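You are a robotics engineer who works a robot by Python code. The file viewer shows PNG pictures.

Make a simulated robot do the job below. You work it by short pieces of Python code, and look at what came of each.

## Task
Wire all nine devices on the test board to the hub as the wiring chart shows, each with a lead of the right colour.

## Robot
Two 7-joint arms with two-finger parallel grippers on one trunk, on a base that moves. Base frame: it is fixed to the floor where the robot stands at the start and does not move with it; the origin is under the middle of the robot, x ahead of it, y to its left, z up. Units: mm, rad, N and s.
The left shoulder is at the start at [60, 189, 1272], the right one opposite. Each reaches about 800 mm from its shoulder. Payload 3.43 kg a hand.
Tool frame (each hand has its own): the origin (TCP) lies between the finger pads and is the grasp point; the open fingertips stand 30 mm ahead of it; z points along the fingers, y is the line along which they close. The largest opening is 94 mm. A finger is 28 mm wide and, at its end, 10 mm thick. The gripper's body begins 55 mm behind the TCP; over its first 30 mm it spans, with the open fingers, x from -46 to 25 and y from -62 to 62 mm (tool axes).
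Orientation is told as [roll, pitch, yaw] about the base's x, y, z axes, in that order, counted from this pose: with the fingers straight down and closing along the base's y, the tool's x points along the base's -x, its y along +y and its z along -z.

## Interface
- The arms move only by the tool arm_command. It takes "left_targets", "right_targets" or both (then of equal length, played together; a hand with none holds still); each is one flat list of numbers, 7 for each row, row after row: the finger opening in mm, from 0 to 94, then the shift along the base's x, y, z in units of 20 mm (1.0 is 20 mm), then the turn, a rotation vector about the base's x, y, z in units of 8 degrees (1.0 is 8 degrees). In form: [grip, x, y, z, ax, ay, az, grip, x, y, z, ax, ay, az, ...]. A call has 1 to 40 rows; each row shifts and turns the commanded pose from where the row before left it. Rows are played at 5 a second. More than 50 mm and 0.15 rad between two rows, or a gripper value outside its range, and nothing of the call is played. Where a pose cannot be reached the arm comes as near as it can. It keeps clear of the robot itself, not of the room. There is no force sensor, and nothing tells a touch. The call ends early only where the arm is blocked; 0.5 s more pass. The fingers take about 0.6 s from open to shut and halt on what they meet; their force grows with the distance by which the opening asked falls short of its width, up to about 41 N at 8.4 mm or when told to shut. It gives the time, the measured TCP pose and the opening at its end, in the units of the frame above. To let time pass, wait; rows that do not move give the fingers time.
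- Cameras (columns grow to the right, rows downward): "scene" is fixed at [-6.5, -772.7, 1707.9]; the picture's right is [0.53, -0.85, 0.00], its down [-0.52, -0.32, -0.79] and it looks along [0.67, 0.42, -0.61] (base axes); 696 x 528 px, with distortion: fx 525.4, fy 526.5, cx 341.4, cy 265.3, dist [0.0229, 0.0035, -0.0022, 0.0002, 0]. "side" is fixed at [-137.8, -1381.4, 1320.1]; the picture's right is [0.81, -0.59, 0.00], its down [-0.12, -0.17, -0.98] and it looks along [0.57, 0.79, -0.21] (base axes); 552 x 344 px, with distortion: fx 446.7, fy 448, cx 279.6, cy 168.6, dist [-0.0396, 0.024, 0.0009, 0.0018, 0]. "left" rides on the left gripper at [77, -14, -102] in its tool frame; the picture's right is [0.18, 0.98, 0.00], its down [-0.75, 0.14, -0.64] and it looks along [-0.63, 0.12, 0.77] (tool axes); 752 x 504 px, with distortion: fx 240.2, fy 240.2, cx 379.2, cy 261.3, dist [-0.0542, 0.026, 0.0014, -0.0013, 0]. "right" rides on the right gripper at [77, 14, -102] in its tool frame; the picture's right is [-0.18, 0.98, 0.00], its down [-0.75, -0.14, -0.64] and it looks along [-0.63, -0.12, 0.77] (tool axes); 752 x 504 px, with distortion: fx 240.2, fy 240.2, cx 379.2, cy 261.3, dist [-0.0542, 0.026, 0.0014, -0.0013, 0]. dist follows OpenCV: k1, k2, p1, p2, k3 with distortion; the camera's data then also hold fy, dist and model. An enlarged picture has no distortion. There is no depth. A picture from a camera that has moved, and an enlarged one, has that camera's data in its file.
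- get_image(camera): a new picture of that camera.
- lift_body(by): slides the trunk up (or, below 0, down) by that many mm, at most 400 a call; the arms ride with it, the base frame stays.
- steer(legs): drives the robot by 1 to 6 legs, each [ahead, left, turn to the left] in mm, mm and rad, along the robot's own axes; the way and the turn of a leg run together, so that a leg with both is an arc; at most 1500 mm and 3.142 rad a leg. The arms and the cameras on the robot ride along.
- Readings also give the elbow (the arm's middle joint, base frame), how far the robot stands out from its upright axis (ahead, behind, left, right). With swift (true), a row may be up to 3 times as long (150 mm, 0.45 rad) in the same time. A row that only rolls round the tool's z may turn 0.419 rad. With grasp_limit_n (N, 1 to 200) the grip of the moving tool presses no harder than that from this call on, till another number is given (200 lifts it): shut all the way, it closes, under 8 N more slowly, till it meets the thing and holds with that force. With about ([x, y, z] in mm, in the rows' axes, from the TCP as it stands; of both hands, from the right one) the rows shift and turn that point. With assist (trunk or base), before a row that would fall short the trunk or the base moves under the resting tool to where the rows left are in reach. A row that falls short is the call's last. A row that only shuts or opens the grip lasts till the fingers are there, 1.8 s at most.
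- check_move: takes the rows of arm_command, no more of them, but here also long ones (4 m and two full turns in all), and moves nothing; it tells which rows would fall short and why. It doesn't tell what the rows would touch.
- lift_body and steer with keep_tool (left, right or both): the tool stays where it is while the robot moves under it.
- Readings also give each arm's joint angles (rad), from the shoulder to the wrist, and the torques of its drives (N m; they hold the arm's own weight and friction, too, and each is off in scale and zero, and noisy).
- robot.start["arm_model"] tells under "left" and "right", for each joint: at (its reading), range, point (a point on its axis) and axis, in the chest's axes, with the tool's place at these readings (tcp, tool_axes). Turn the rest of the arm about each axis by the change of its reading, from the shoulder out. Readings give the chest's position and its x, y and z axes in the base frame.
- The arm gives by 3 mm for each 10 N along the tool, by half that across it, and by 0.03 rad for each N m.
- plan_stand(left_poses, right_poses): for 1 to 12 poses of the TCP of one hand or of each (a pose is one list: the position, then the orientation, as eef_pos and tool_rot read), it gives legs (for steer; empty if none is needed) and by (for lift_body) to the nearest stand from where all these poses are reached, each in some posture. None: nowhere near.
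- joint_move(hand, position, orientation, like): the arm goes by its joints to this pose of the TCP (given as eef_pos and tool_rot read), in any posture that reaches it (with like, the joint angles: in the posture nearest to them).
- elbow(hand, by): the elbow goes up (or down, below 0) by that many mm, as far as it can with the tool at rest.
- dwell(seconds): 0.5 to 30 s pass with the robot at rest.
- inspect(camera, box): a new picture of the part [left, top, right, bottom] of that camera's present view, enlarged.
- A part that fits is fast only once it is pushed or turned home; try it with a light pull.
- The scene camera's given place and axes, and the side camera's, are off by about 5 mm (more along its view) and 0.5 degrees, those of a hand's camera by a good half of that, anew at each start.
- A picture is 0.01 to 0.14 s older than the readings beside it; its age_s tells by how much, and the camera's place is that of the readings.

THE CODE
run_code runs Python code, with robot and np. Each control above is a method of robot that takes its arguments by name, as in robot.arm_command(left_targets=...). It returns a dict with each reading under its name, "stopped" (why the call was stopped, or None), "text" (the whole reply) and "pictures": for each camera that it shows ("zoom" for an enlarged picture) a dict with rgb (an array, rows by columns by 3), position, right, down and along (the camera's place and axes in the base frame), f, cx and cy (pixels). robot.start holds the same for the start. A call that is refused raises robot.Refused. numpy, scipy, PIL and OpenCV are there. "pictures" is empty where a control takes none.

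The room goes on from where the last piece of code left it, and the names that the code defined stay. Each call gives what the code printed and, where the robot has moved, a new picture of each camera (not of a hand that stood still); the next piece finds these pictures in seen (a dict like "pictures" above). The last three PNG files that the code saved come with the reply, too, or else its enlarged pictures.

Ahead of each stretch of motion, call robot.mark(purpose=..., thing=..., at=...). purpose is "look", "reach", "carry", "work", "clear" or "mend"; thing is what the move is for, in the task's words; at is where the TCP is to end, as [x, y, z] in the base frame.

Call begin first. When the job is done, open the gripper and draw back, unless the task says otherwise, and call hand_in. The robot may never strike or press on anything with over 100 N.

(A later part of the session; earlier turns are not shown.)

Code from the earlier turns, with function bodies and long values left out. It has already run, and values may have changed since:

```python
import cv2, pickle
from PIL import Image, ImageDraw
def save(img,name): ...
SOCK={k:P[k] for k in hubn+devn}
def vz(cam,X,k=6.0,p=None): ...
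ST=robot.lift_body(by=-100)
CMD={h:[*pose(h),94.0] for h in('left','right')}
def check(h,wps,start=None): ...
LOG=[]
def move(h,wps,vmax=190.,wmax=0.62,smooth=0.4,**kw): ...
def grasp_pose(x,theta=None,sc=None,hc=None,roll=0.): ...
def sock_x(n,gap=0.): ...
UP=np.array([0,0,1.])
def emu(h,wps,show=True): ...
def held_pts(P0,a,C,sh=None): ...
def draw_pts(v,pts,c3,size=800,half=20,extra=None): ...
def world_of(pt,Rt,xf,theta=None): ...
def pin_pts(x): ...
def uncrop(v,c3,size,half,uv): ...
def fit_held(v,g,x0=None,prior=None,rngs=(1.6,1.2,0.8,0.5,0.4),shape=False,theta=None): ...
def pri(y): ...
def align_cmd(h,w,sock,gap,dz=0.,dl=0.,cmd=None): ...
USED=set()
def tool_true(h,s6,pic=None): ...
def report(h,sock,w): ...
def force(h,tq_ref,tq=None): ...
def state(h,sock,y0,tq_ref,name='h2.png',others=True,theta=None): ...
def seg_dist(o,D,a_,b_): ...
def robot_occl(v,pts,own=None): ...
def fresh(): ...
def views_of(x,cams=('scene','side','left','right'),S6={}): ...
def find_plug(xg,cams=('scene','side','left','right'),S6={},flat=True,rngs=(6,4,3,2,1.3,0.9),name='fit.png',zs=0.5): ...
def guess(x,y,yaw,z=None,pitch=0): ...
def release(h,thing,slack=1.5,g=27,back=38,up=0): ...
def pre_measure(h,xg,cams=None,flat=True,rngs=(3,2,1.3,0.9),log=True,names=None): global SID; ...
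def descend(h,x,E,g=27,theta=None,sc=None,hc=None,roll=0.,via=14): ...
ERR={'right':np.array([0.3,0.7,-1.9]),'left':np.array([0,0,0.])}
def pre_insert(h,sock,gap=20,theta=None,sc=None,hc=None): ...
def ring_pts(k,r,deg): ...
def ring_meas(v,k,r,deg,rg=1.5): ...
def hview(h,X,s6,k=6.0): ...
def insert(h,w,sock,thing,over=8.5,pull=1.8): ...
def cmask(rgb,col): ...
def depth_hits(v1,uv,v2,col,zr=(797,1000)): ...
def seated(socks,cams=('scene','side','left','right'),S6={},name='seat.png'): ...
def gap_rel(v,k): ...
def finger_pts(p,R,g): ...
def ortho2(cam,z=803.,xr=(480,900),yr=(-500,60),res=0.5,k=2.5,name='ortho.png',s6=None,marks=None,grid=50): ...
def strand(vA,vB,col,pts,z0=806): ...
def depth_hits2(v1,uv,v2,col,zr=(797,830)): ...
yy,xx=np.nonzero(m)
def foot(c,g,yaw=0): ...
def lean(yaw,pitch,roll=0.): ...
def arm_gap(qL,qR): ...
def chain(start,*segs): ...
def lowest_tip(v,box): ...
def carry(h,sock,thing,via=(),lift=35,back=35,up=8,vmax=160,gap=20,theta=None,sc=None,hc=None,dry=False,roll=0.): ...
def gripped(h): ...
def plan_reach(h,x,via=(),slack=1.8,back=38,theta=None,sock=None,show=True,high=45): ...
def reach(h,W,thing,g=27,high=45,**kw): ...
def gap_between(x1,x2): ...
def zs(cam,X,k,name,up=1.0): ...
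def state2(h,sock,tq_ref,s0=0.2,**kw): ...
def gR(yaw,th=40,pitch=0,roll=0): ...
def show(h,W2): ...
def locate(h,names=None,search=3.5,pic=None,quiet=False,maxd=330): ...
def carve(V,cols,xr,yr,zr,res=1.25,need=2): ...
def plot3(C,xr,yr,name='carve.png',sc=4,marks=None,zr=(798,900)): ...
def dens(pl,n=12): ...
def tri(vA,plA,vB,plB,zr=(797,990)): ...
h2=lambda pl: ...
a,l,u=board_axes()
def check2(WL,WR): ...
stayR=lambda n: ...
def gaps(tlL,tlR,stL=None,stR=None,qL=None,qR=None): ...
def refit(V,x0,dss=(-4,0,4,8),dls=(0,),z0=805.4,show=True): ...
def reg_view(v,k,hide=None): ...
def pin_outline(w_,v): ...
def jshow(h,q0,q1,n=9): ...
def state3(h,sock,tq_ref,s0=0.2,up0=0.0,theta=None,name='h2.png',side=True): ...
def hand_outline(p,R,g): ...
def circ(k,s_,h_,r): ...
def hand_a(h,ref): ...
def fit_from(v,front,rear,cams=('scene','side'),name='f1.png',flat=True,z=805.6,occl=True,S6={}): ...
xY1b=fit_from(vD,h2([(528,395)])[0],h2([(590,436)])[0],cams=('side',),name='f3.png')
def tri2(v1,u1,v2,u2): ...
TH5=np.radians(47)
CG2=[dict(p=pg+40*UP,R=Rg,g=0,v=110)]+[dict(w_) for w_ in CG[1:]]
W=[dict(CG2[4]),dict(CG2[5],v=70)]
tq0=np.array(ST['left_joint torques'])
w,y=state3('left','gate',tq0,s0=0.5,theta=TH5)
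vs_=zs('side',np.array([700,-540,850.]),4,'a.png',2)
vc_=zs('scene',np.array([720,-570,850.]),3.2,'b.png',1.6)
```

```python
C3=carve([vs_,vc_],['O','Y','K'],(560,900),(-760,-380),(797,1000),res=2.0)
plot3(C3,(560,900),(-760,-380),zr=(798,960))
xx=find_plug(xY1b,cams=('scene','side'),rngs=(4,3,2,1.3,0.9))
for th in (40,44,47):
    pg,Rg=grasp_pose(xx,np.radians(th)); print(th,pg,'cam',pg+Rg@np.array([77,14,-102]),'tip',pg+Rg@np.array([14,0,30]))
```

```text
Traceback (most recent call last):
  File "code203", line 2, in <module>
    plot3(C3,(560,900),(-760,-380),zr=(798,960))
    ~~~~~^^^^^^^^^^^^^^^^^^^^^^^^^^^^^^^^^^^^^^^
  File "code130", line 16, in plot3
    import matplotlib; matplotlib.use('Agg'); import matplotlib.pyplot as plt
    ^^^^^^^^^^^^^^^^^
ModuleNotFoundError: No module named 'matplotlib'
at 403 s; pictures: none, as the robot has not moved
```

```python
def plot3b(C,xr,yr,zr,name='carve.png',sc=1.6):
    ims=[]
    for col,X in C.items():
        im=np.full((int((xr[1]-xr[0])*sc),int((yr[1]-yr[0])*sc),3),255,np.uint8)
        for x_ in range(int(np.ceil(xr[0]/50))*50,xr[1],50):
            r=int((xr[1]-x_)*sc); cv2.line(im,(0,r),(im.shape[1],r),(200,200,200)); cv2.putText(im,str(x_),(2,r),0,0.4,(0,0,0))
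        for y_ in range(int(np.ceil(yr[0]/50))*50,yr[1],50):
            c=int((yr[1]-y_)*sc); cv2.line(im,(c,0),(c,im.shape[0]),(200,200,200)); cv2.putText(im,str(y_),(c,12),0,0.4,(0,0,0))
        X=X[np.argsort(X[:,2])]
        cc=cv2.applyColorMap(np.clip((X[:,2]-zr[0])/(zr[1]-zr[0])*255,0,255).astype(np.uint8)[:,None],cv2.COLORMAP_TURBO)[:,0,::-1]
        for p_,c_ in zip(X,cc): cv2.circle(im,(int((yr[1]-p_[1])*sc),int((xr[1]-p_[0])*sc)),2,tuple(int(t) for t in c_),-1)
        ims.append(im)
    Image.fromarray(np.concatenate(ims,1)).save(name)
plot3b({k:C3[k] for k in 'OY'},(560,900),(-760,-380),(798,900))
O_=C3['O']
for x0 in range(580,760,20):
    s_=(abs(O_[:,0]-x0)<2)&(O_[:,1]>-575)
    if s_.any(): print(x0,O_[s_].min(0),O_[s_].max(0))
xx=find_plug(xY1b,cams=('scene','side'),rngs=(4,3,2,1.3,0.9))
for th in (40,44,47):
    pg,Rg=grasp_pose(xx,np.radians(th)); print(th,pg,'cam',pg+Rg@np.array([77,14,-102]),'tip',pg+Rg@np.array([14,0,30]))
```

```text
580 [ 580. -564.  947.] [ 580. -562.  949.]
600 [ 600. -560.  941.] [ 600. -558.  945.]
620 [ 620. -556.  937.] [ 620. -554.  939.]
640 [ 640. -572.  797.] [ 640. -550.  937.]
660 [ 660. -550.  797.] [ 660. -536.  939.]
680 [ 680. -560.  807.] [ 680. -524.  953.]
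700 [ 700. -562.  809.] [ 700. -520.  951.]
720 [ 720. -524.  815.] [ 720. -520.  821.]
740 [ 740. -520.  819.] [ 740. -516.  825.]
plug front [ 647.66 -402.02  806.06] centre [ 646.33 -417.96  805.57] yaw/pitch [85.24  1.73] (54, 0.89) ['side']
40 [ 644.77 -436.73  830.8 ] cam [ 620.41 -560.49  855.67] tip [ 645.56 -427.24  799.09]
44 [ 644.58 -438.91  830.06] cam [ 620.11 -564.09  846.13] tip [ 645.56 -427.24  799.09]
47 [ 644.45 -440.51  829.4 ] cam [ 619.92 -566.36  838.82] tip [ 645.56 -427.24  799.09]
at 403 s; pictures: carve.png, fit.png
```

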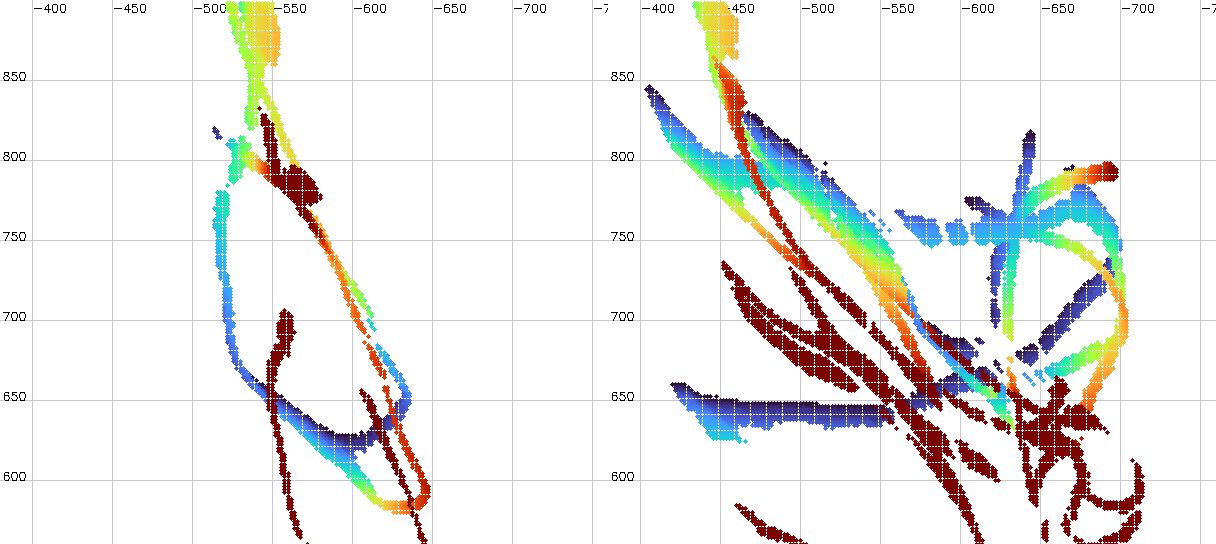

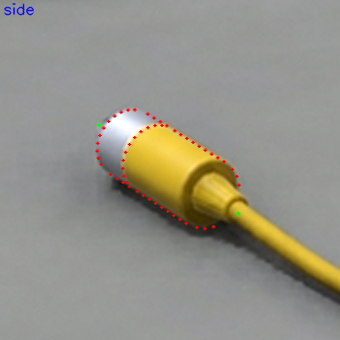

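```python
TH6=np.radians(45); xY1b=xx.copy(); xY1b[4]=0; xY1b[2]=805.6
pg,Rg=grasp_pose(xY1b,TH6); pg=pg-ERR['right']
print(CMD['right'][0],ST['right_joint angles'])
WR=[dict(p=np.array([770,-690,1035.]),R=gR(15,50)),dict(p=np.array([700,-560,1000.]),R=gR(50,48)),dict(p=np.array([652,-455,920.]),R=gR(80,45)),dict(p=pg+45*UP,R=Rg)]
show('right',WR)
p,Ri=grasp_pose(sock_x('sender',20),TH6); pi_=p-ERR['right']
CS=[dict(p=pg,R=Rg),dict(p=pg+45*UP,R=Rg),dict(p=np.array([670,-390,960.]),R=gR(65,46)),dict(p=np.array([745,-305,1020.]),R=gR(28,48)),dict(p=pi_-35*a+8*UP,R=Ri),dict(p=pi_,R=Ri),dict(p=pi_+29*a,R=Ri)]
show('right',WR+CS)
```

```text
[ 826.62 -739.85 1018.03] [0.6, 0.476, 0.48, 1.681, -0.979, -0.494, 0.553]
every row is in reach
    [ 0.69  0.38  0.47  1.86 -1.35 -0.69  0.56  0.    0.  ] phi 156
    [ 0.58  0.36  0.54  2.   -1.67 -0.84  0.32  0.13  0.  ] phi 166
    [ 0.3   0.54  0.66  1.9  -1.74 -0.79  0.06  0.    0.  ] phi 178
    [ 0.25  0.67  0.71  1.78 -1.71 -0.78 -0.04  0.    0.  ] phi 182
arm gap [354, 347, 338, 337]
[ 770. -690. 1035.] cam [ 643. -710. 1042.] wrist [ 622. -730. 1164.]
[ 700. -560. 1000.] cam [ 607. -649. 1011.] wrist [ 604. -674. 1134.]
[ 652. -455.  920.] cam [ 616. -577.  938.] wrist [ 627. -594. 1061.]
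[ 643. -439.  876.] cam [ 619. -564.  893.] wrist [ 631. -580. 1017.]
every row is in reach
    [ 0.69  0.38  0.47  1.86 -1.35 -0.69  0.56  0.    0.  ] phi 156
    [ 0.58  0.36  0.54  2.   -1.67 -0.84  0.32  0.13  0.  ] phi 166
    [ 0.3   0.54  0.66  1.9  -1.74 -0.79  0.06  0.    0.  ] phi 178
    [ 0.25  0.67  0.71  1.78 -1.71 -0.78 -0.04  0.    0.  ] phi 182
    [ 0.25  0.82  0.75  1.65 -1.66 -0.78 -0.11  0.    0.  ] phi 184
    [ 0.25  0.67  0.71  1.78 -1.71 -0.78 -0.04  0.    0.  ] phi 182
    [ 0.05  0.32  0.74  2.02 -1.24 -0.78  0.08  0.    0.  ] phi 177
    [-0.48  0.15  0.75  1.9  -0.01 -0.5   0.01  0.    0.  ] phi 161
    [-0.68  0.72  0.23  1.61  1.48 -0.5  -0.89  0.    0.  ] phi 146
    [-0.63  0.83  0.17  1.5   1.54 -0.47 -1.01  0.    0.  ] phi 143
    [-0.59  0.92  0.1   1.42  1.65 -0.44 -1.17  0.    0.  ] phi 139
arm gap [354, 347, 338, 337, 342, 337, 318, 235, 167, 183, 190]
[ 770. -690. 1035.] cam [ 643. -710. 1042.] wrist [ 622. -730. 1164.]
[ 700. -560. 1000.] cam [ 607. -649. 1011.] wrist [ 604. -674. 1134.]
[ 652. -455.  920.] cam [ 616. -577.  938.] wrist [ 627. -594. 1061.]
[ 643. -439.  876.] cam [ 619. -564.  893.] wrist [ 631. -580. 1017.]
[ 643. -439.  831.] cam [ 619. -564.  848.] wrist [ 631. -580.  972.]
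[ 643. -439.  876.] cam [ 619. -564.  893.] wrist [ 631. -580. 1017.]
[ 670. -390.  960.] cam [ 604. -499.  975.] wrist [ 609. -520. 1099.]
[ 745. -305. 1020.] cam [ 626. -352. 1031.] wrist [ 614. -375. 1154.]
[ 833. -249. 1005.] cam [ 707. -227. 1023.] wrist [ 692. -240. 1147.]
[ 868. -251.  997.] cam [ 742. -230. 1015.] wrist [ 726. -243. 1139.]
[ 897. -253.  997.] cam [ 771. -231. 1015.] wrist [ 755. -244. 1139.]
at 403 s; pictures: scene, side
```

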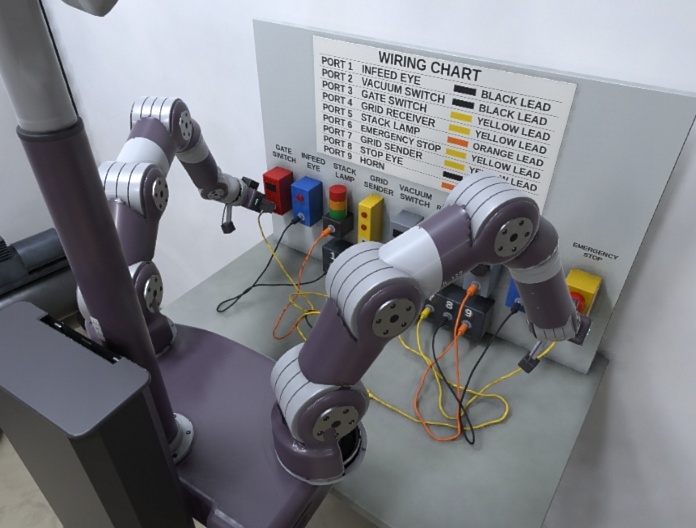

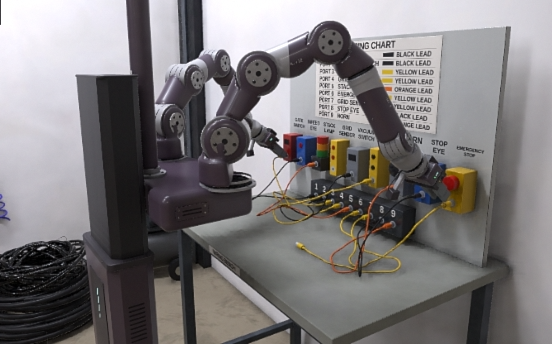

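```python
pc,Rc,_=CMD['left']; txt=check('left',[dict(p=pc-100*Rc[:,2],R=Rc)]); print(txt); o=emu('left',[dict(p=pc-100*Rc[:,2],R=Rc)])
if 'every row' in txt and o[-1][5]<-0.15:
    release('left','yellow lead in the gate switch',slack=2.6,back=100)
    reach('right',WR,'yellow lead',g=25)
    x,E,s6=pre_measure('right',xY1b,cams=('right','scene','side'),flat=True)
    print('gate gap',gap_rel(dict(vz('side',SOCK['gate'],6),cam='side'),'gate'))
```

```text
every row is in reach
    [ 0.53  0.43  0.33  1.83 -1.14 -0.49  0.68  0.    0.  ] phi 148
l t=404.8 rows=8 at [ 829.3   45.1 1061.7] err [-0.6 -0.7 -0.4] rot [-0.08 -0.08 -0.05] grip 27.4 q [ 0.54  0.43  0.32  1.83 -1.15 -0.49  0.69]
r t=409.0 rows=16 at [ 643.7 -438.6  878.1] err [0.6 0.4 2.6] rot [-0.24  0.18 -0.11] grip 24.8 q [ 0.25  0.62  0.75  1.78 -1.73 -0.78 -0.01]
right holes [] rings {} off [0. 0. 0.] holes only [0. 0. 0.]
true-cmd [ 0.44 -0.3   1.87] [-0.09  0.19 -0.04] read-cmd [0.6  0.41 2.59]
plug front [ 648.48 -400.97  805.77] centre [ 646.95 -416.9   805.59] yaw/pitch [84.5   0.62] (108, 0.89) ['right', 'side']
gate gap (-0.04, [-0.82, 0.18], 43, (51, 0.98), [-0.1, 0.3])
at 409 s; pictures: scene, right, left, side, fit.png
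```

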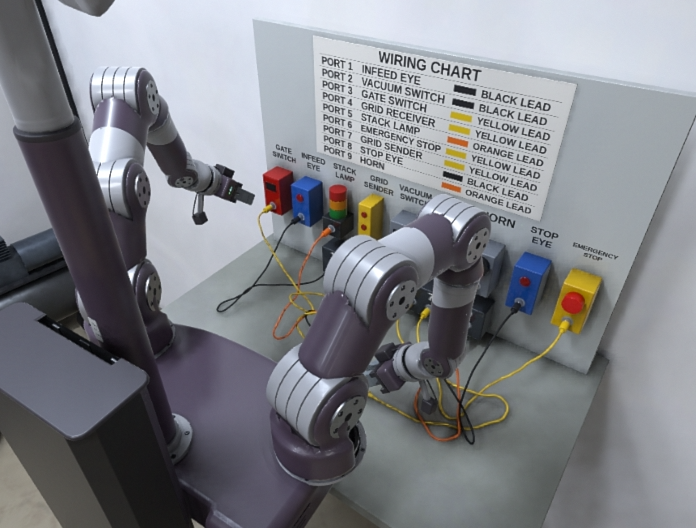

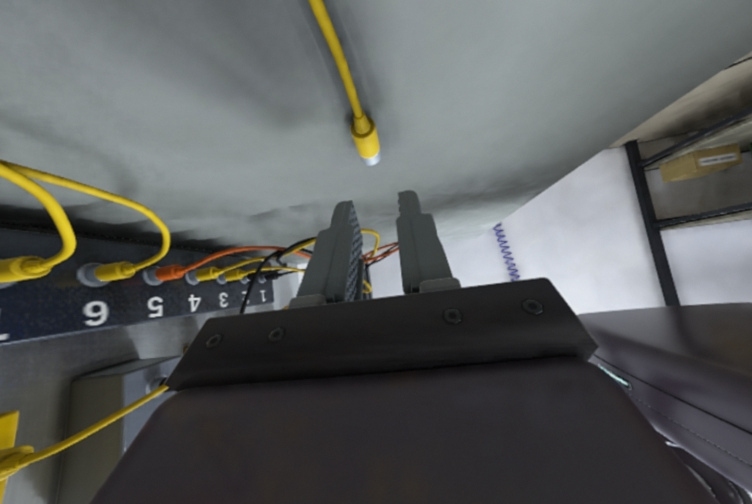

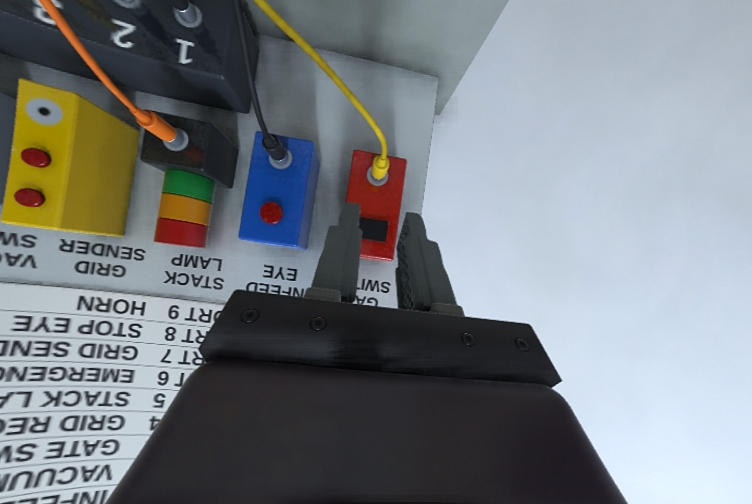

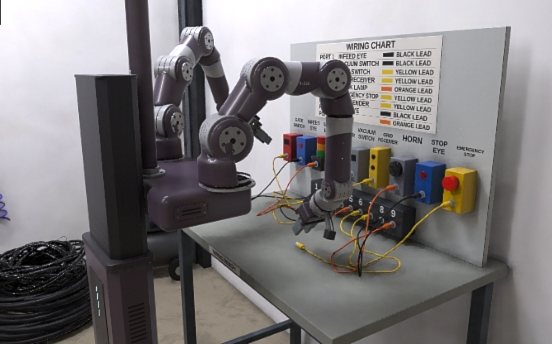

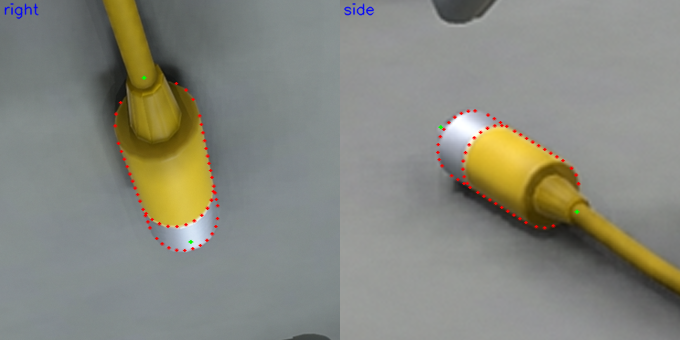

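```python
print({k:v for k,v in ST.items() if 'chest' in k or 'trunk' in k})
for c,s in LOG:
    p_=np.array(s['right_eef_pos']) if 'right_eef_pos' in s else None
    if p_ is not None and c['right'][0][2]<890 and c['right'][0][0]<820: print(round(s['time_s'],1),np.round(c['right'][0]),np.round(p_-c['right'][0],1),s['right_grip_width'])
```

```text
{'trunk travel left (down, up)': [-744.0, 246.0], 'chest position': [294.8, -323.2, 1168.8], 'chest axes': [[1.0, -0.0016, -0.0016], [0.0016, 1.0, -0.0004], [0.0016, 0.0004, 1.0]]}
9.8 [ 762. -556.  833.] [ 0.3  0.4 -0.1] 13.2
23.3 [ 812. -583.  876.] [ 1.3  1.5 -0.3] 27.2
25.1 [ 812. -584.  833.] [-0.8  0.1 -0.8] 13.2
62.7 [ 704. -466.  831.] [1.8 1.2 0.5] 3.2
66.4 [ 701. -536.  867.] [ 1.2 -1.2 -0.3] 3.2
68.6 [ 701. -536.  867.] [ 1.2 -0.8 -0.2] 3.2
72.7 [ 696. -586.  871.] [ 0.7 -1.   0. ] 3.2
76.3 [ 696. -586.  871.] [ 0.6 -0.8  0. ] 3.2
79.6 [ 696. -586.  871.] [ 0.6 -1.5 -0.2] 3.2
88.3 [ 696. -586.  871.] [ 1.3 -2.1 -0.5] 3.2
90.4 [ 696. -586.  871.] [ 1.2 -1.8 -0.4] 3.2
150.0 [ 498. -660.  842.] [-0.7 -0.3  0.1] 20.5
160.5 [ 756. -520.  835.] [-0.2 -0.5  0.9] 13.4
171.9 [ 662. -443.  878.] [-0.5 -0.6  0.4] 27.5
173.6 [ 663. -442.  832.] [ 0.2 -0.8  1.3] 13.2
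210.2 [ 763. -389.  878.] [-0.8 -0.4 -0.5] 24.5
212.0 [ 762. -389.  832.] [-0.3  0.1 -0.5] 13.2
227.6 [ 690. -155.  878.] [ 0.2 -0.5  1.8] 27.5
229.3 [ 689. -154.  832.] [0.9 0.3 1.8] 13.7
245.4 [ 643. -261.  877.] [ 1.8 -0.1  1.6] 22.5
247.3 [ 641. -259.  834.] [ 0.5 -1.   1.4] 2.2
249.1 [ 651. -240.  835.] [2.4 0.2 0.9] 16.1
251.3 [ 603. -263.  864.] [ 1.9 -2.   1.1] 21.8
252.9 [ 606. -263.  832.] [2.2 0.2 1.1] 13.0
299.6 [ 578. -329.  876.] [2.3 0.4 1.8] 19.3
301.6 [ 583. -320.  830.] [ 0.1 -0.5  3. ] 18.9
303.1 [ 589. -312.  829.] [-0.2 -1.4  3.2] 20.9
303.8 [ 591. -313.  828.] [-0.3 -0.9  3.4] 13.0
353.9 [ 601. -311.  873.] [ 0.5 -0.1  1.8] 27.5
355.7 [ 601. -310.  830.] [1.4 0.7 1.9] 13.7
409.0 [ 643. -439.  876.] [0.6 0.4 2.6] 24.8
at 409 s; pictures: none, as the robot has not moved
```

```python
x[4]=0; E2=(np.array([E[0][0],E[0][1],1.3]),E[1])
descend('right',x,E2,g=25,theta=TH6)
print(gripped('right'))
if gripped('right'):
    pg,Rg,_=CMD['right']
    CS2=[dict(p=pg+45*UP,R=Rg,g=0,v=110),dict(p=np.array([668,-390,960.]),R=gR(65,46)),dict(p=np.array([740,-308,1022.]),R=gR(28,51)),dict(p=pi_-35*a+8*UP,R=Ri),dict(p=pi_,R=Ri,v=70)]
    show('right',CS2)
    robot.mark(purpose='carry',thing='yellow lead to the grid sender',at=[float(v) for v in pi_+20*a])
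    move('right',CS2[:2],vmax=130); fresh()
    zs('side',np.array([700,-540,850.]),3.5,'a.png',1.6)
    zs('scene',np.array([720,-570,850.]),3.2,'b.png',1.2)
```

```text
r t=410.9 rows=6 at [ 645.3 -439.5  831.5] err [ 0.8 -2.2  2.1] rot [-0.01  0.11  0.12] grip 12.9 q [ 0.25  0.77  0.79  1.64 -1.66 -0.78 -0.09]
True
every row is in reach
    [ 0.25  0.65  0.76  1.75 -1.7  -0.78 -0.03  0.    0.  ] phi 181
    [ 0.05  0.29  0.78  2.   -1.24 -0.78  0.09  0.    0.  ] phi 176
    [-0.48  0.11  0.82  1.91 -0.01 -0.58  0.01  0.    0.  ] phi 162
    [-0.68  0.7   0.26  1.58  1.49 -0.5  -0.9   0.    0.  ] phi 146
    [-0.63  0.81  0.2   1.48  1.55 -0.47 -1.02  0.    0.  ] phi 143
arm gap [328, 305, 241, 182, 191]
[ 645. -437.  874.] cam [ 618. -562.  892.] wrist [ 631. -578. 1016.]
[ 668. -390.  960.] cam [ 602. -499.  975.] wrist [ 607. -520. 1099.]
[ 740. -308. 1022.] cam [ 621. -356. 1026.] wrist [ 603. -381. 1148.]
[ 833. -249. 1005.] cam [ 707. -227. 1023.] wrist [ 692. -240. 1147.]
[ 868. -251.  997.] cam [ 742. -230. 1015.] wrist [ 726. -243. 1139.]
r t=412.8 rows=8 at [ 669.3 -390.1  962.4] err [ 1.3 -0.1  2.4] rot [-0.04  0.02  0.26] grip 13.4 q [ 0.05  0.28  0.76  2.02 -1.26 -0.78  0.11]
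at 413 s; pictures: scene, right, side, a.png, b.png
```

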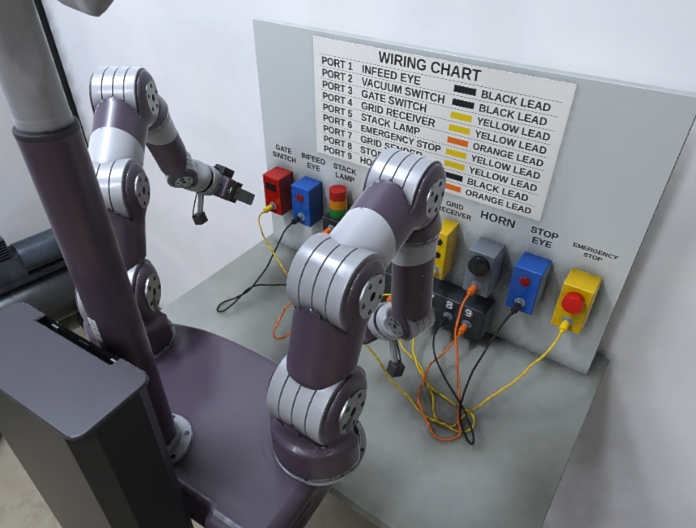

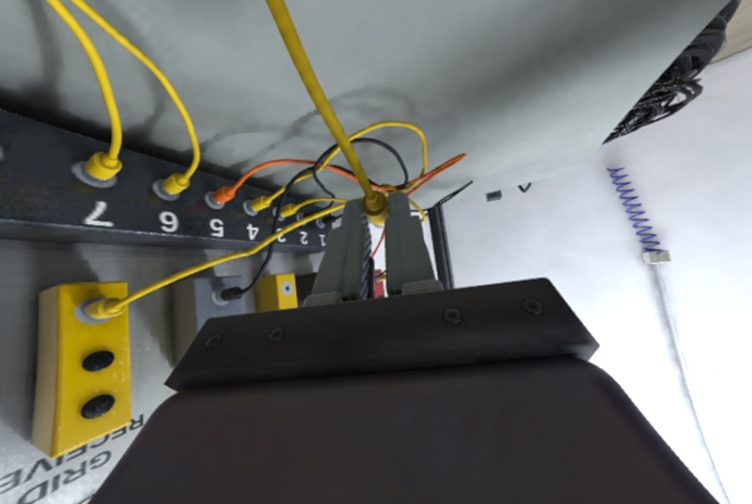

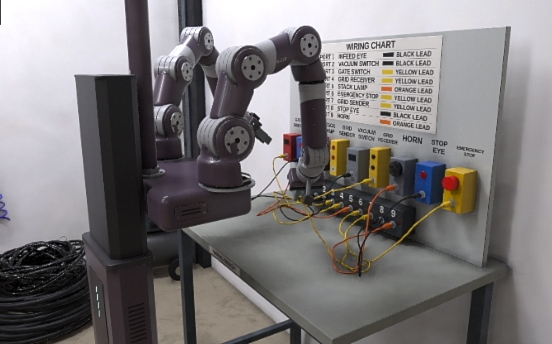

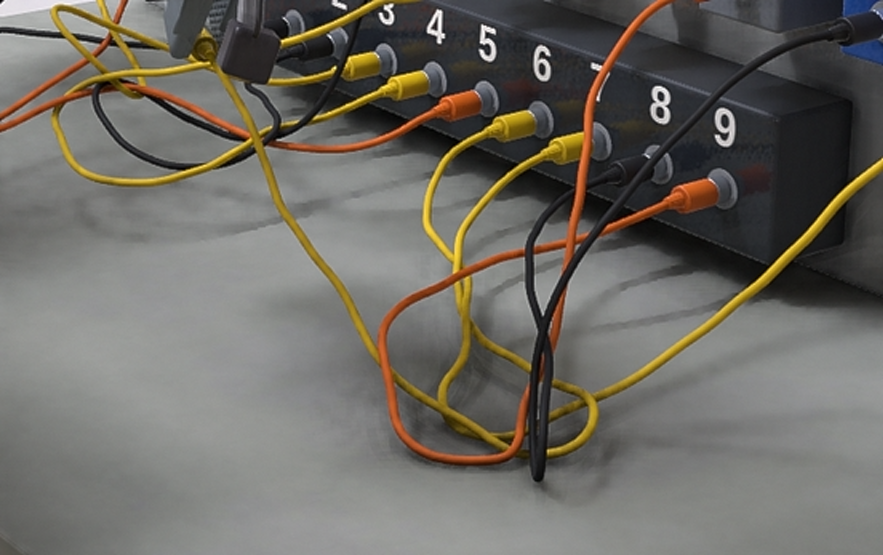

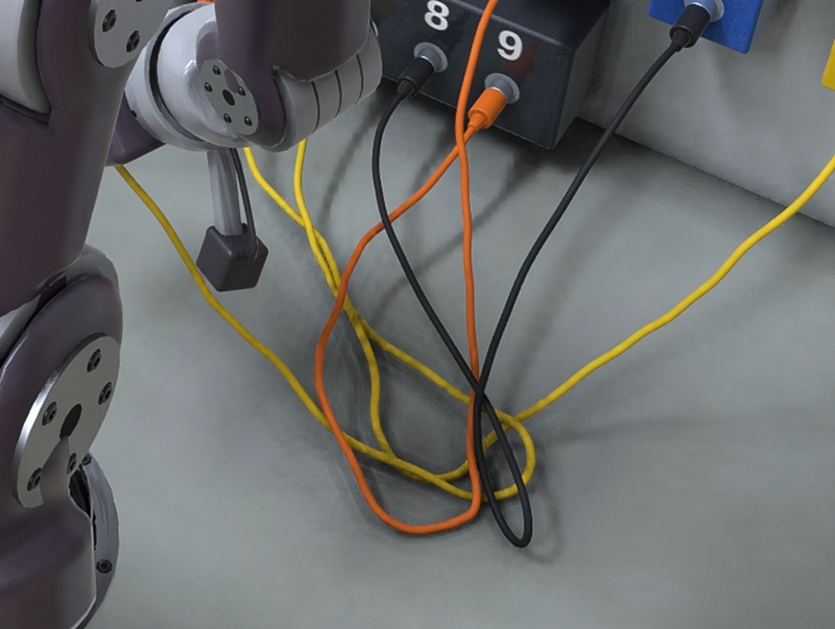

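```python
zs('scene',np.array([775,-510,820.]),6,'t0.png',1.3)
move('right',CS2[2:],vmax=130); fresh()
tq0=np.array(ST['right_joint torques']); print(gripped('right'),tq0)
w,y=state3('right','sender',tq0,s0=0.5,theta=TH6)
zs('side',np.array([760,-450,870.]),3.2,'a.png',1.8)
zs('scene',np.array([740,-520,850.]),3.5,'b.png',1.4)
```

```text
r t=416.2 rows=15 at [ 870.2 -251.   998.7] err [2.6 0.3 1.6] rot [0.01 0.14 0.19] grip 13.4 q [-0.63  0.8   0.19  1.5   1.56 -0.46 -1.04]
True [  0.16 -11.12 -10.31  -4.74  -0.23  -0.32  -0.05]
  cand 62.8 [ 0.59  0.01 -0.21] [ 0.3 -0.2] [(12, 12), (10, 10), (16, 15), (15, 15), (11, 11)]
  cand 62.8 [ 0.59  0.01 -0.21] [ 0.3 -0.2] [(12, 12), (10, 10), (16, 15), (15, 15), (11, 11)]
  cand 62.8 [ 0.61  0.02 -0.22] [ 0.4 -0.2] [(12, 12), (10, 10), (16, 15), (15, 15), (11, 11)]
  cand 62.8 [ 0.62  0.02 -0.22] [ 0.4 -0.2] [(12, 12), (10, 10), (16, 15), (15, 15), (11, 11)]
right holes [] rings {'p1': (31, 0.12), 'p2': (31, 0.14), 'p3': (31, 0.14), 'p4': (31, 0.12), 'p5': (31, 0.12), 'p6': (32, 0.1), 'p7': (32, 0.1), 'infeed': (32, 0.06), 'stack': (31, 0.08), 'vacuum': (30, 0.08), 'receiver': (31, 0.18)} off [0.24 0.42 0.26] holes only [0. 0. 0.]
true-cmd a,l,u [1.9  0.69 1.21] [0.01 0.09 0.22] F [0. 0. 0.] [0.16, -11.12, -10.31, -4.74, -0.23, -0.32, -0.05]
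in hand [ 0.65  0.   -0.23] [ 0.35 -0.12] [(12, 12), (10, 10), (16, 15), (15, 13), (11, 11)]
collar gap 18.97  pin lat 0.53 up 0.90  yaw 0.6 pitch -0.2
at 416 s; pictures: scene, right, side, h2.png, a.png, b.png
```

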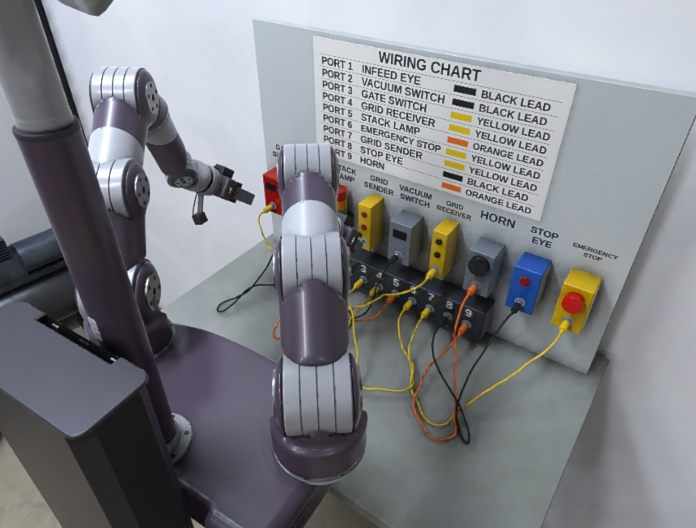

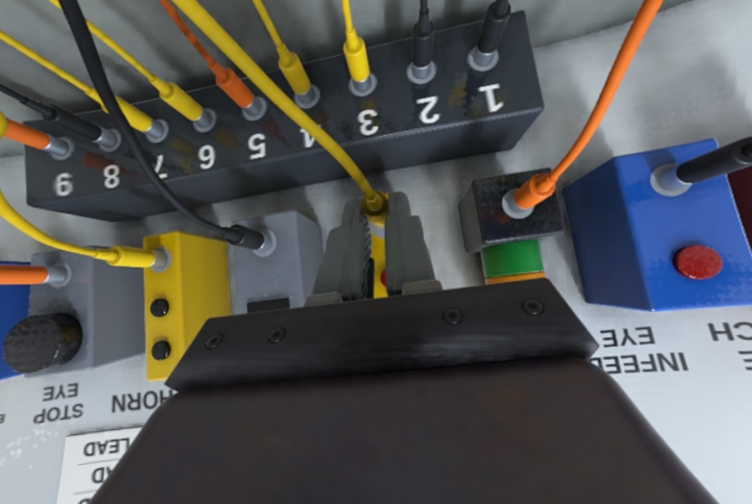

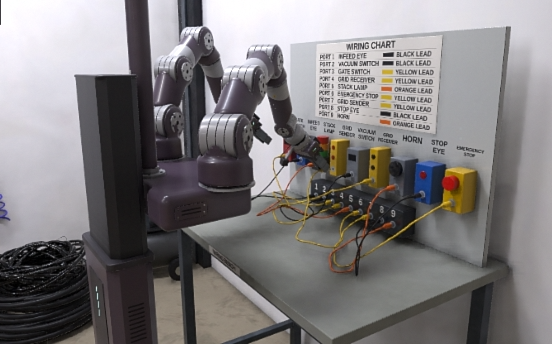

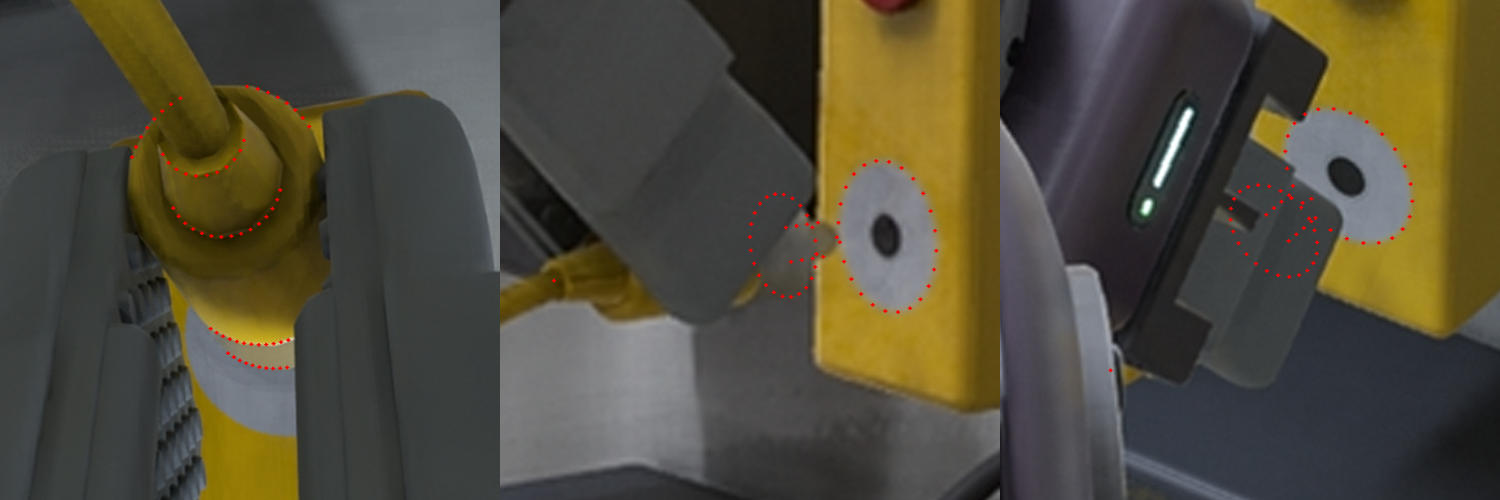

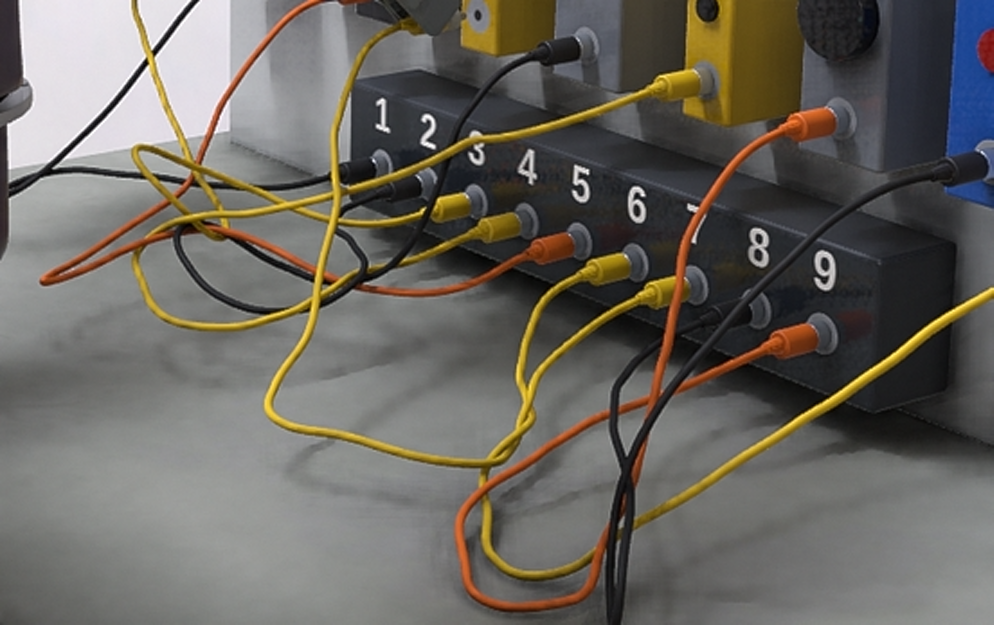

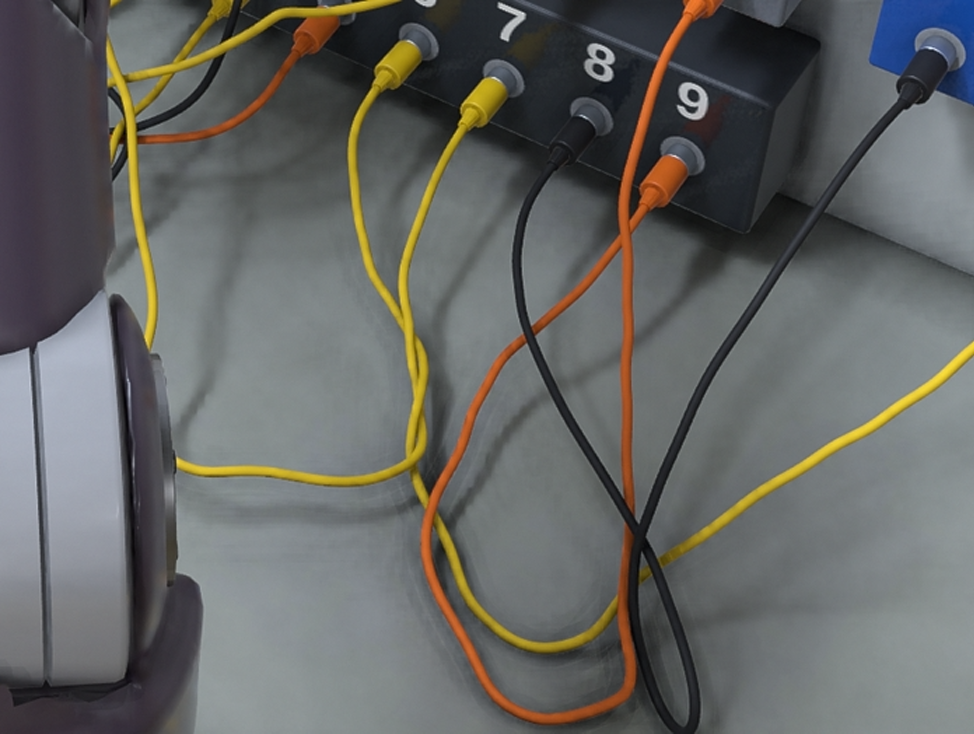

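```python
v=vz('scene',np.array([748,-510,812.]),6); im=v['rgb']; H,W_=im.shape[:2]
save(cv2.resize(im[H//2-170:H//2+170,W_//2-150:W_//2+150],None,fx=3,fy=3,interpolation=cv2.INTER_CUBIC),'a.png')
v=vz('side',np.array([748,-510,812.]),6); im=v['rgb']; H,W_=im.shape[:2]
save(cv2.resize(im[H//2-130:H//2+130,W_//2-130:W_//2+130],None,fx=4,fy=4,interpolation=cv2.INTER_CUBIC),'b.png')
```

```text
at 416 s; pictures: a.png, b.png
```

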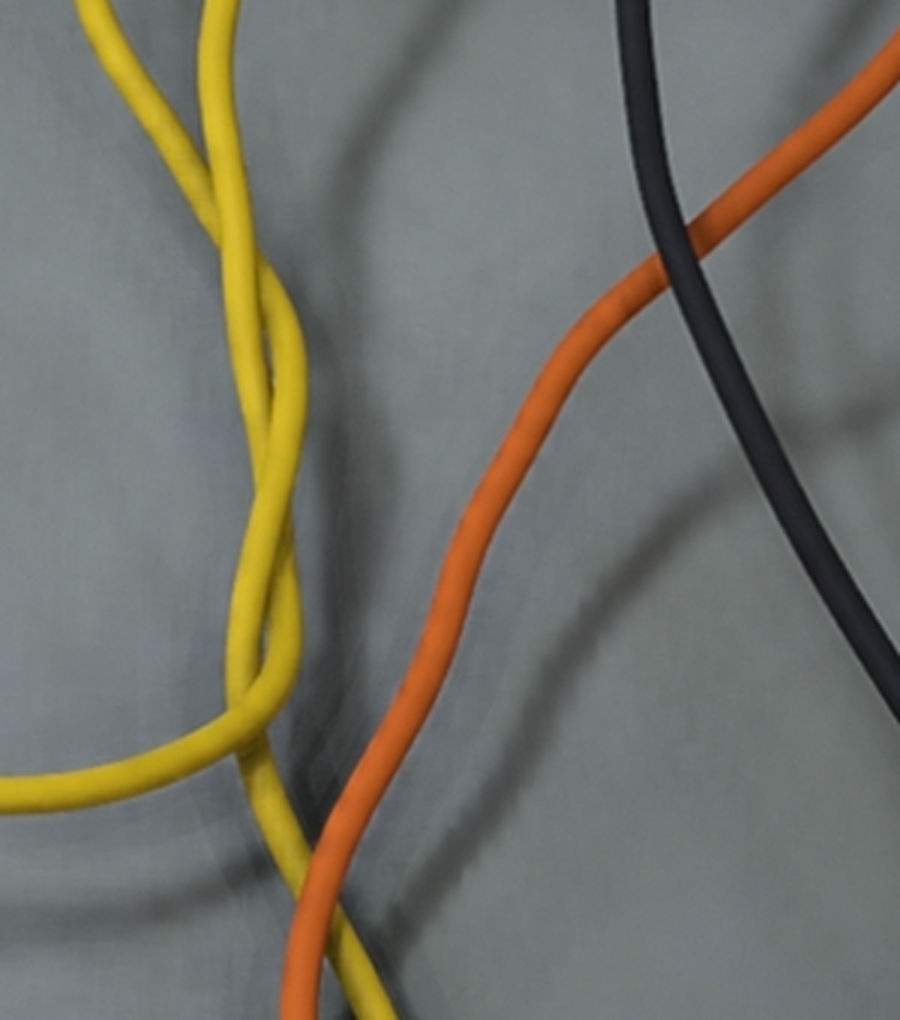

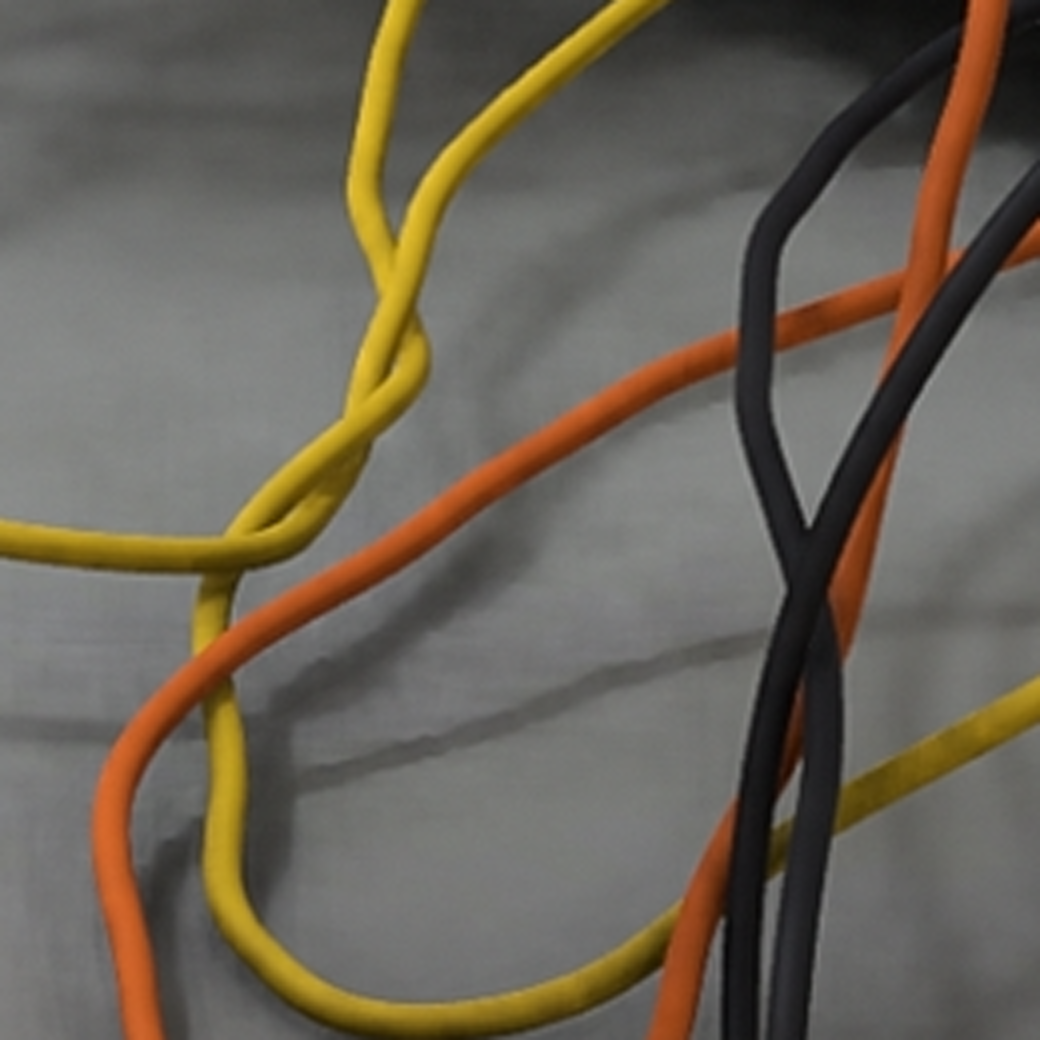

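```python
insert('right',w,'sender','yellow lead in the grid sender',over=9.5,pull=2.2)
w2,y2=state('right','sender',y,tq0,others=True,theta=TH6)
zs('side',SOCK['sender']-20*a,6,'a.png',1.4)
```

```text
r t=418.3 rows=10 at [ 888.2 -252.8  998.6] err [ 4.  -0.4  2.6] rot [ 0.21  0.1  -0.01] grip 13.4 q [-0.61  0.86  0.15  1.44  1.62 -0.46 -1.11]
right holes [] rings {'p1': (31, 0.1), 'p2': (31, 0.15), 'p3': (31, 0.16), 'p4': (31, 0.14), 'p5': (31, 0.1), 'p6': (32, 0.08), 'p7': (32, 0.08), 'infeed': (32, 0.06), 'stack': (31, 0.09), 'vacuum': (31, 0.06), 'receiver': (31, 0.13)} off [-0.7   0.35  1.14] holes only [0. 0. 0.]
true-cmd a,l,u [4.07 0.67 1.09] [ 0.18  0.04 -0.04] F [-5.8  0.4  1.7] [-1.77, -11.47, -9.72, -3.73, -0.01, 0.06, -0.11]
in hand [ 0.63 -0.06 -0.16] [0.24 0.07] [(12, 12), (10, 10), (16, 15), (15, 14), (11, 11)]
collar gap 0.03  pin lat -0.21 up -0.01  yaw -0.4 pitch 0.2
at 418 s; pictures: scene, right, side, h2.png, a.png
```

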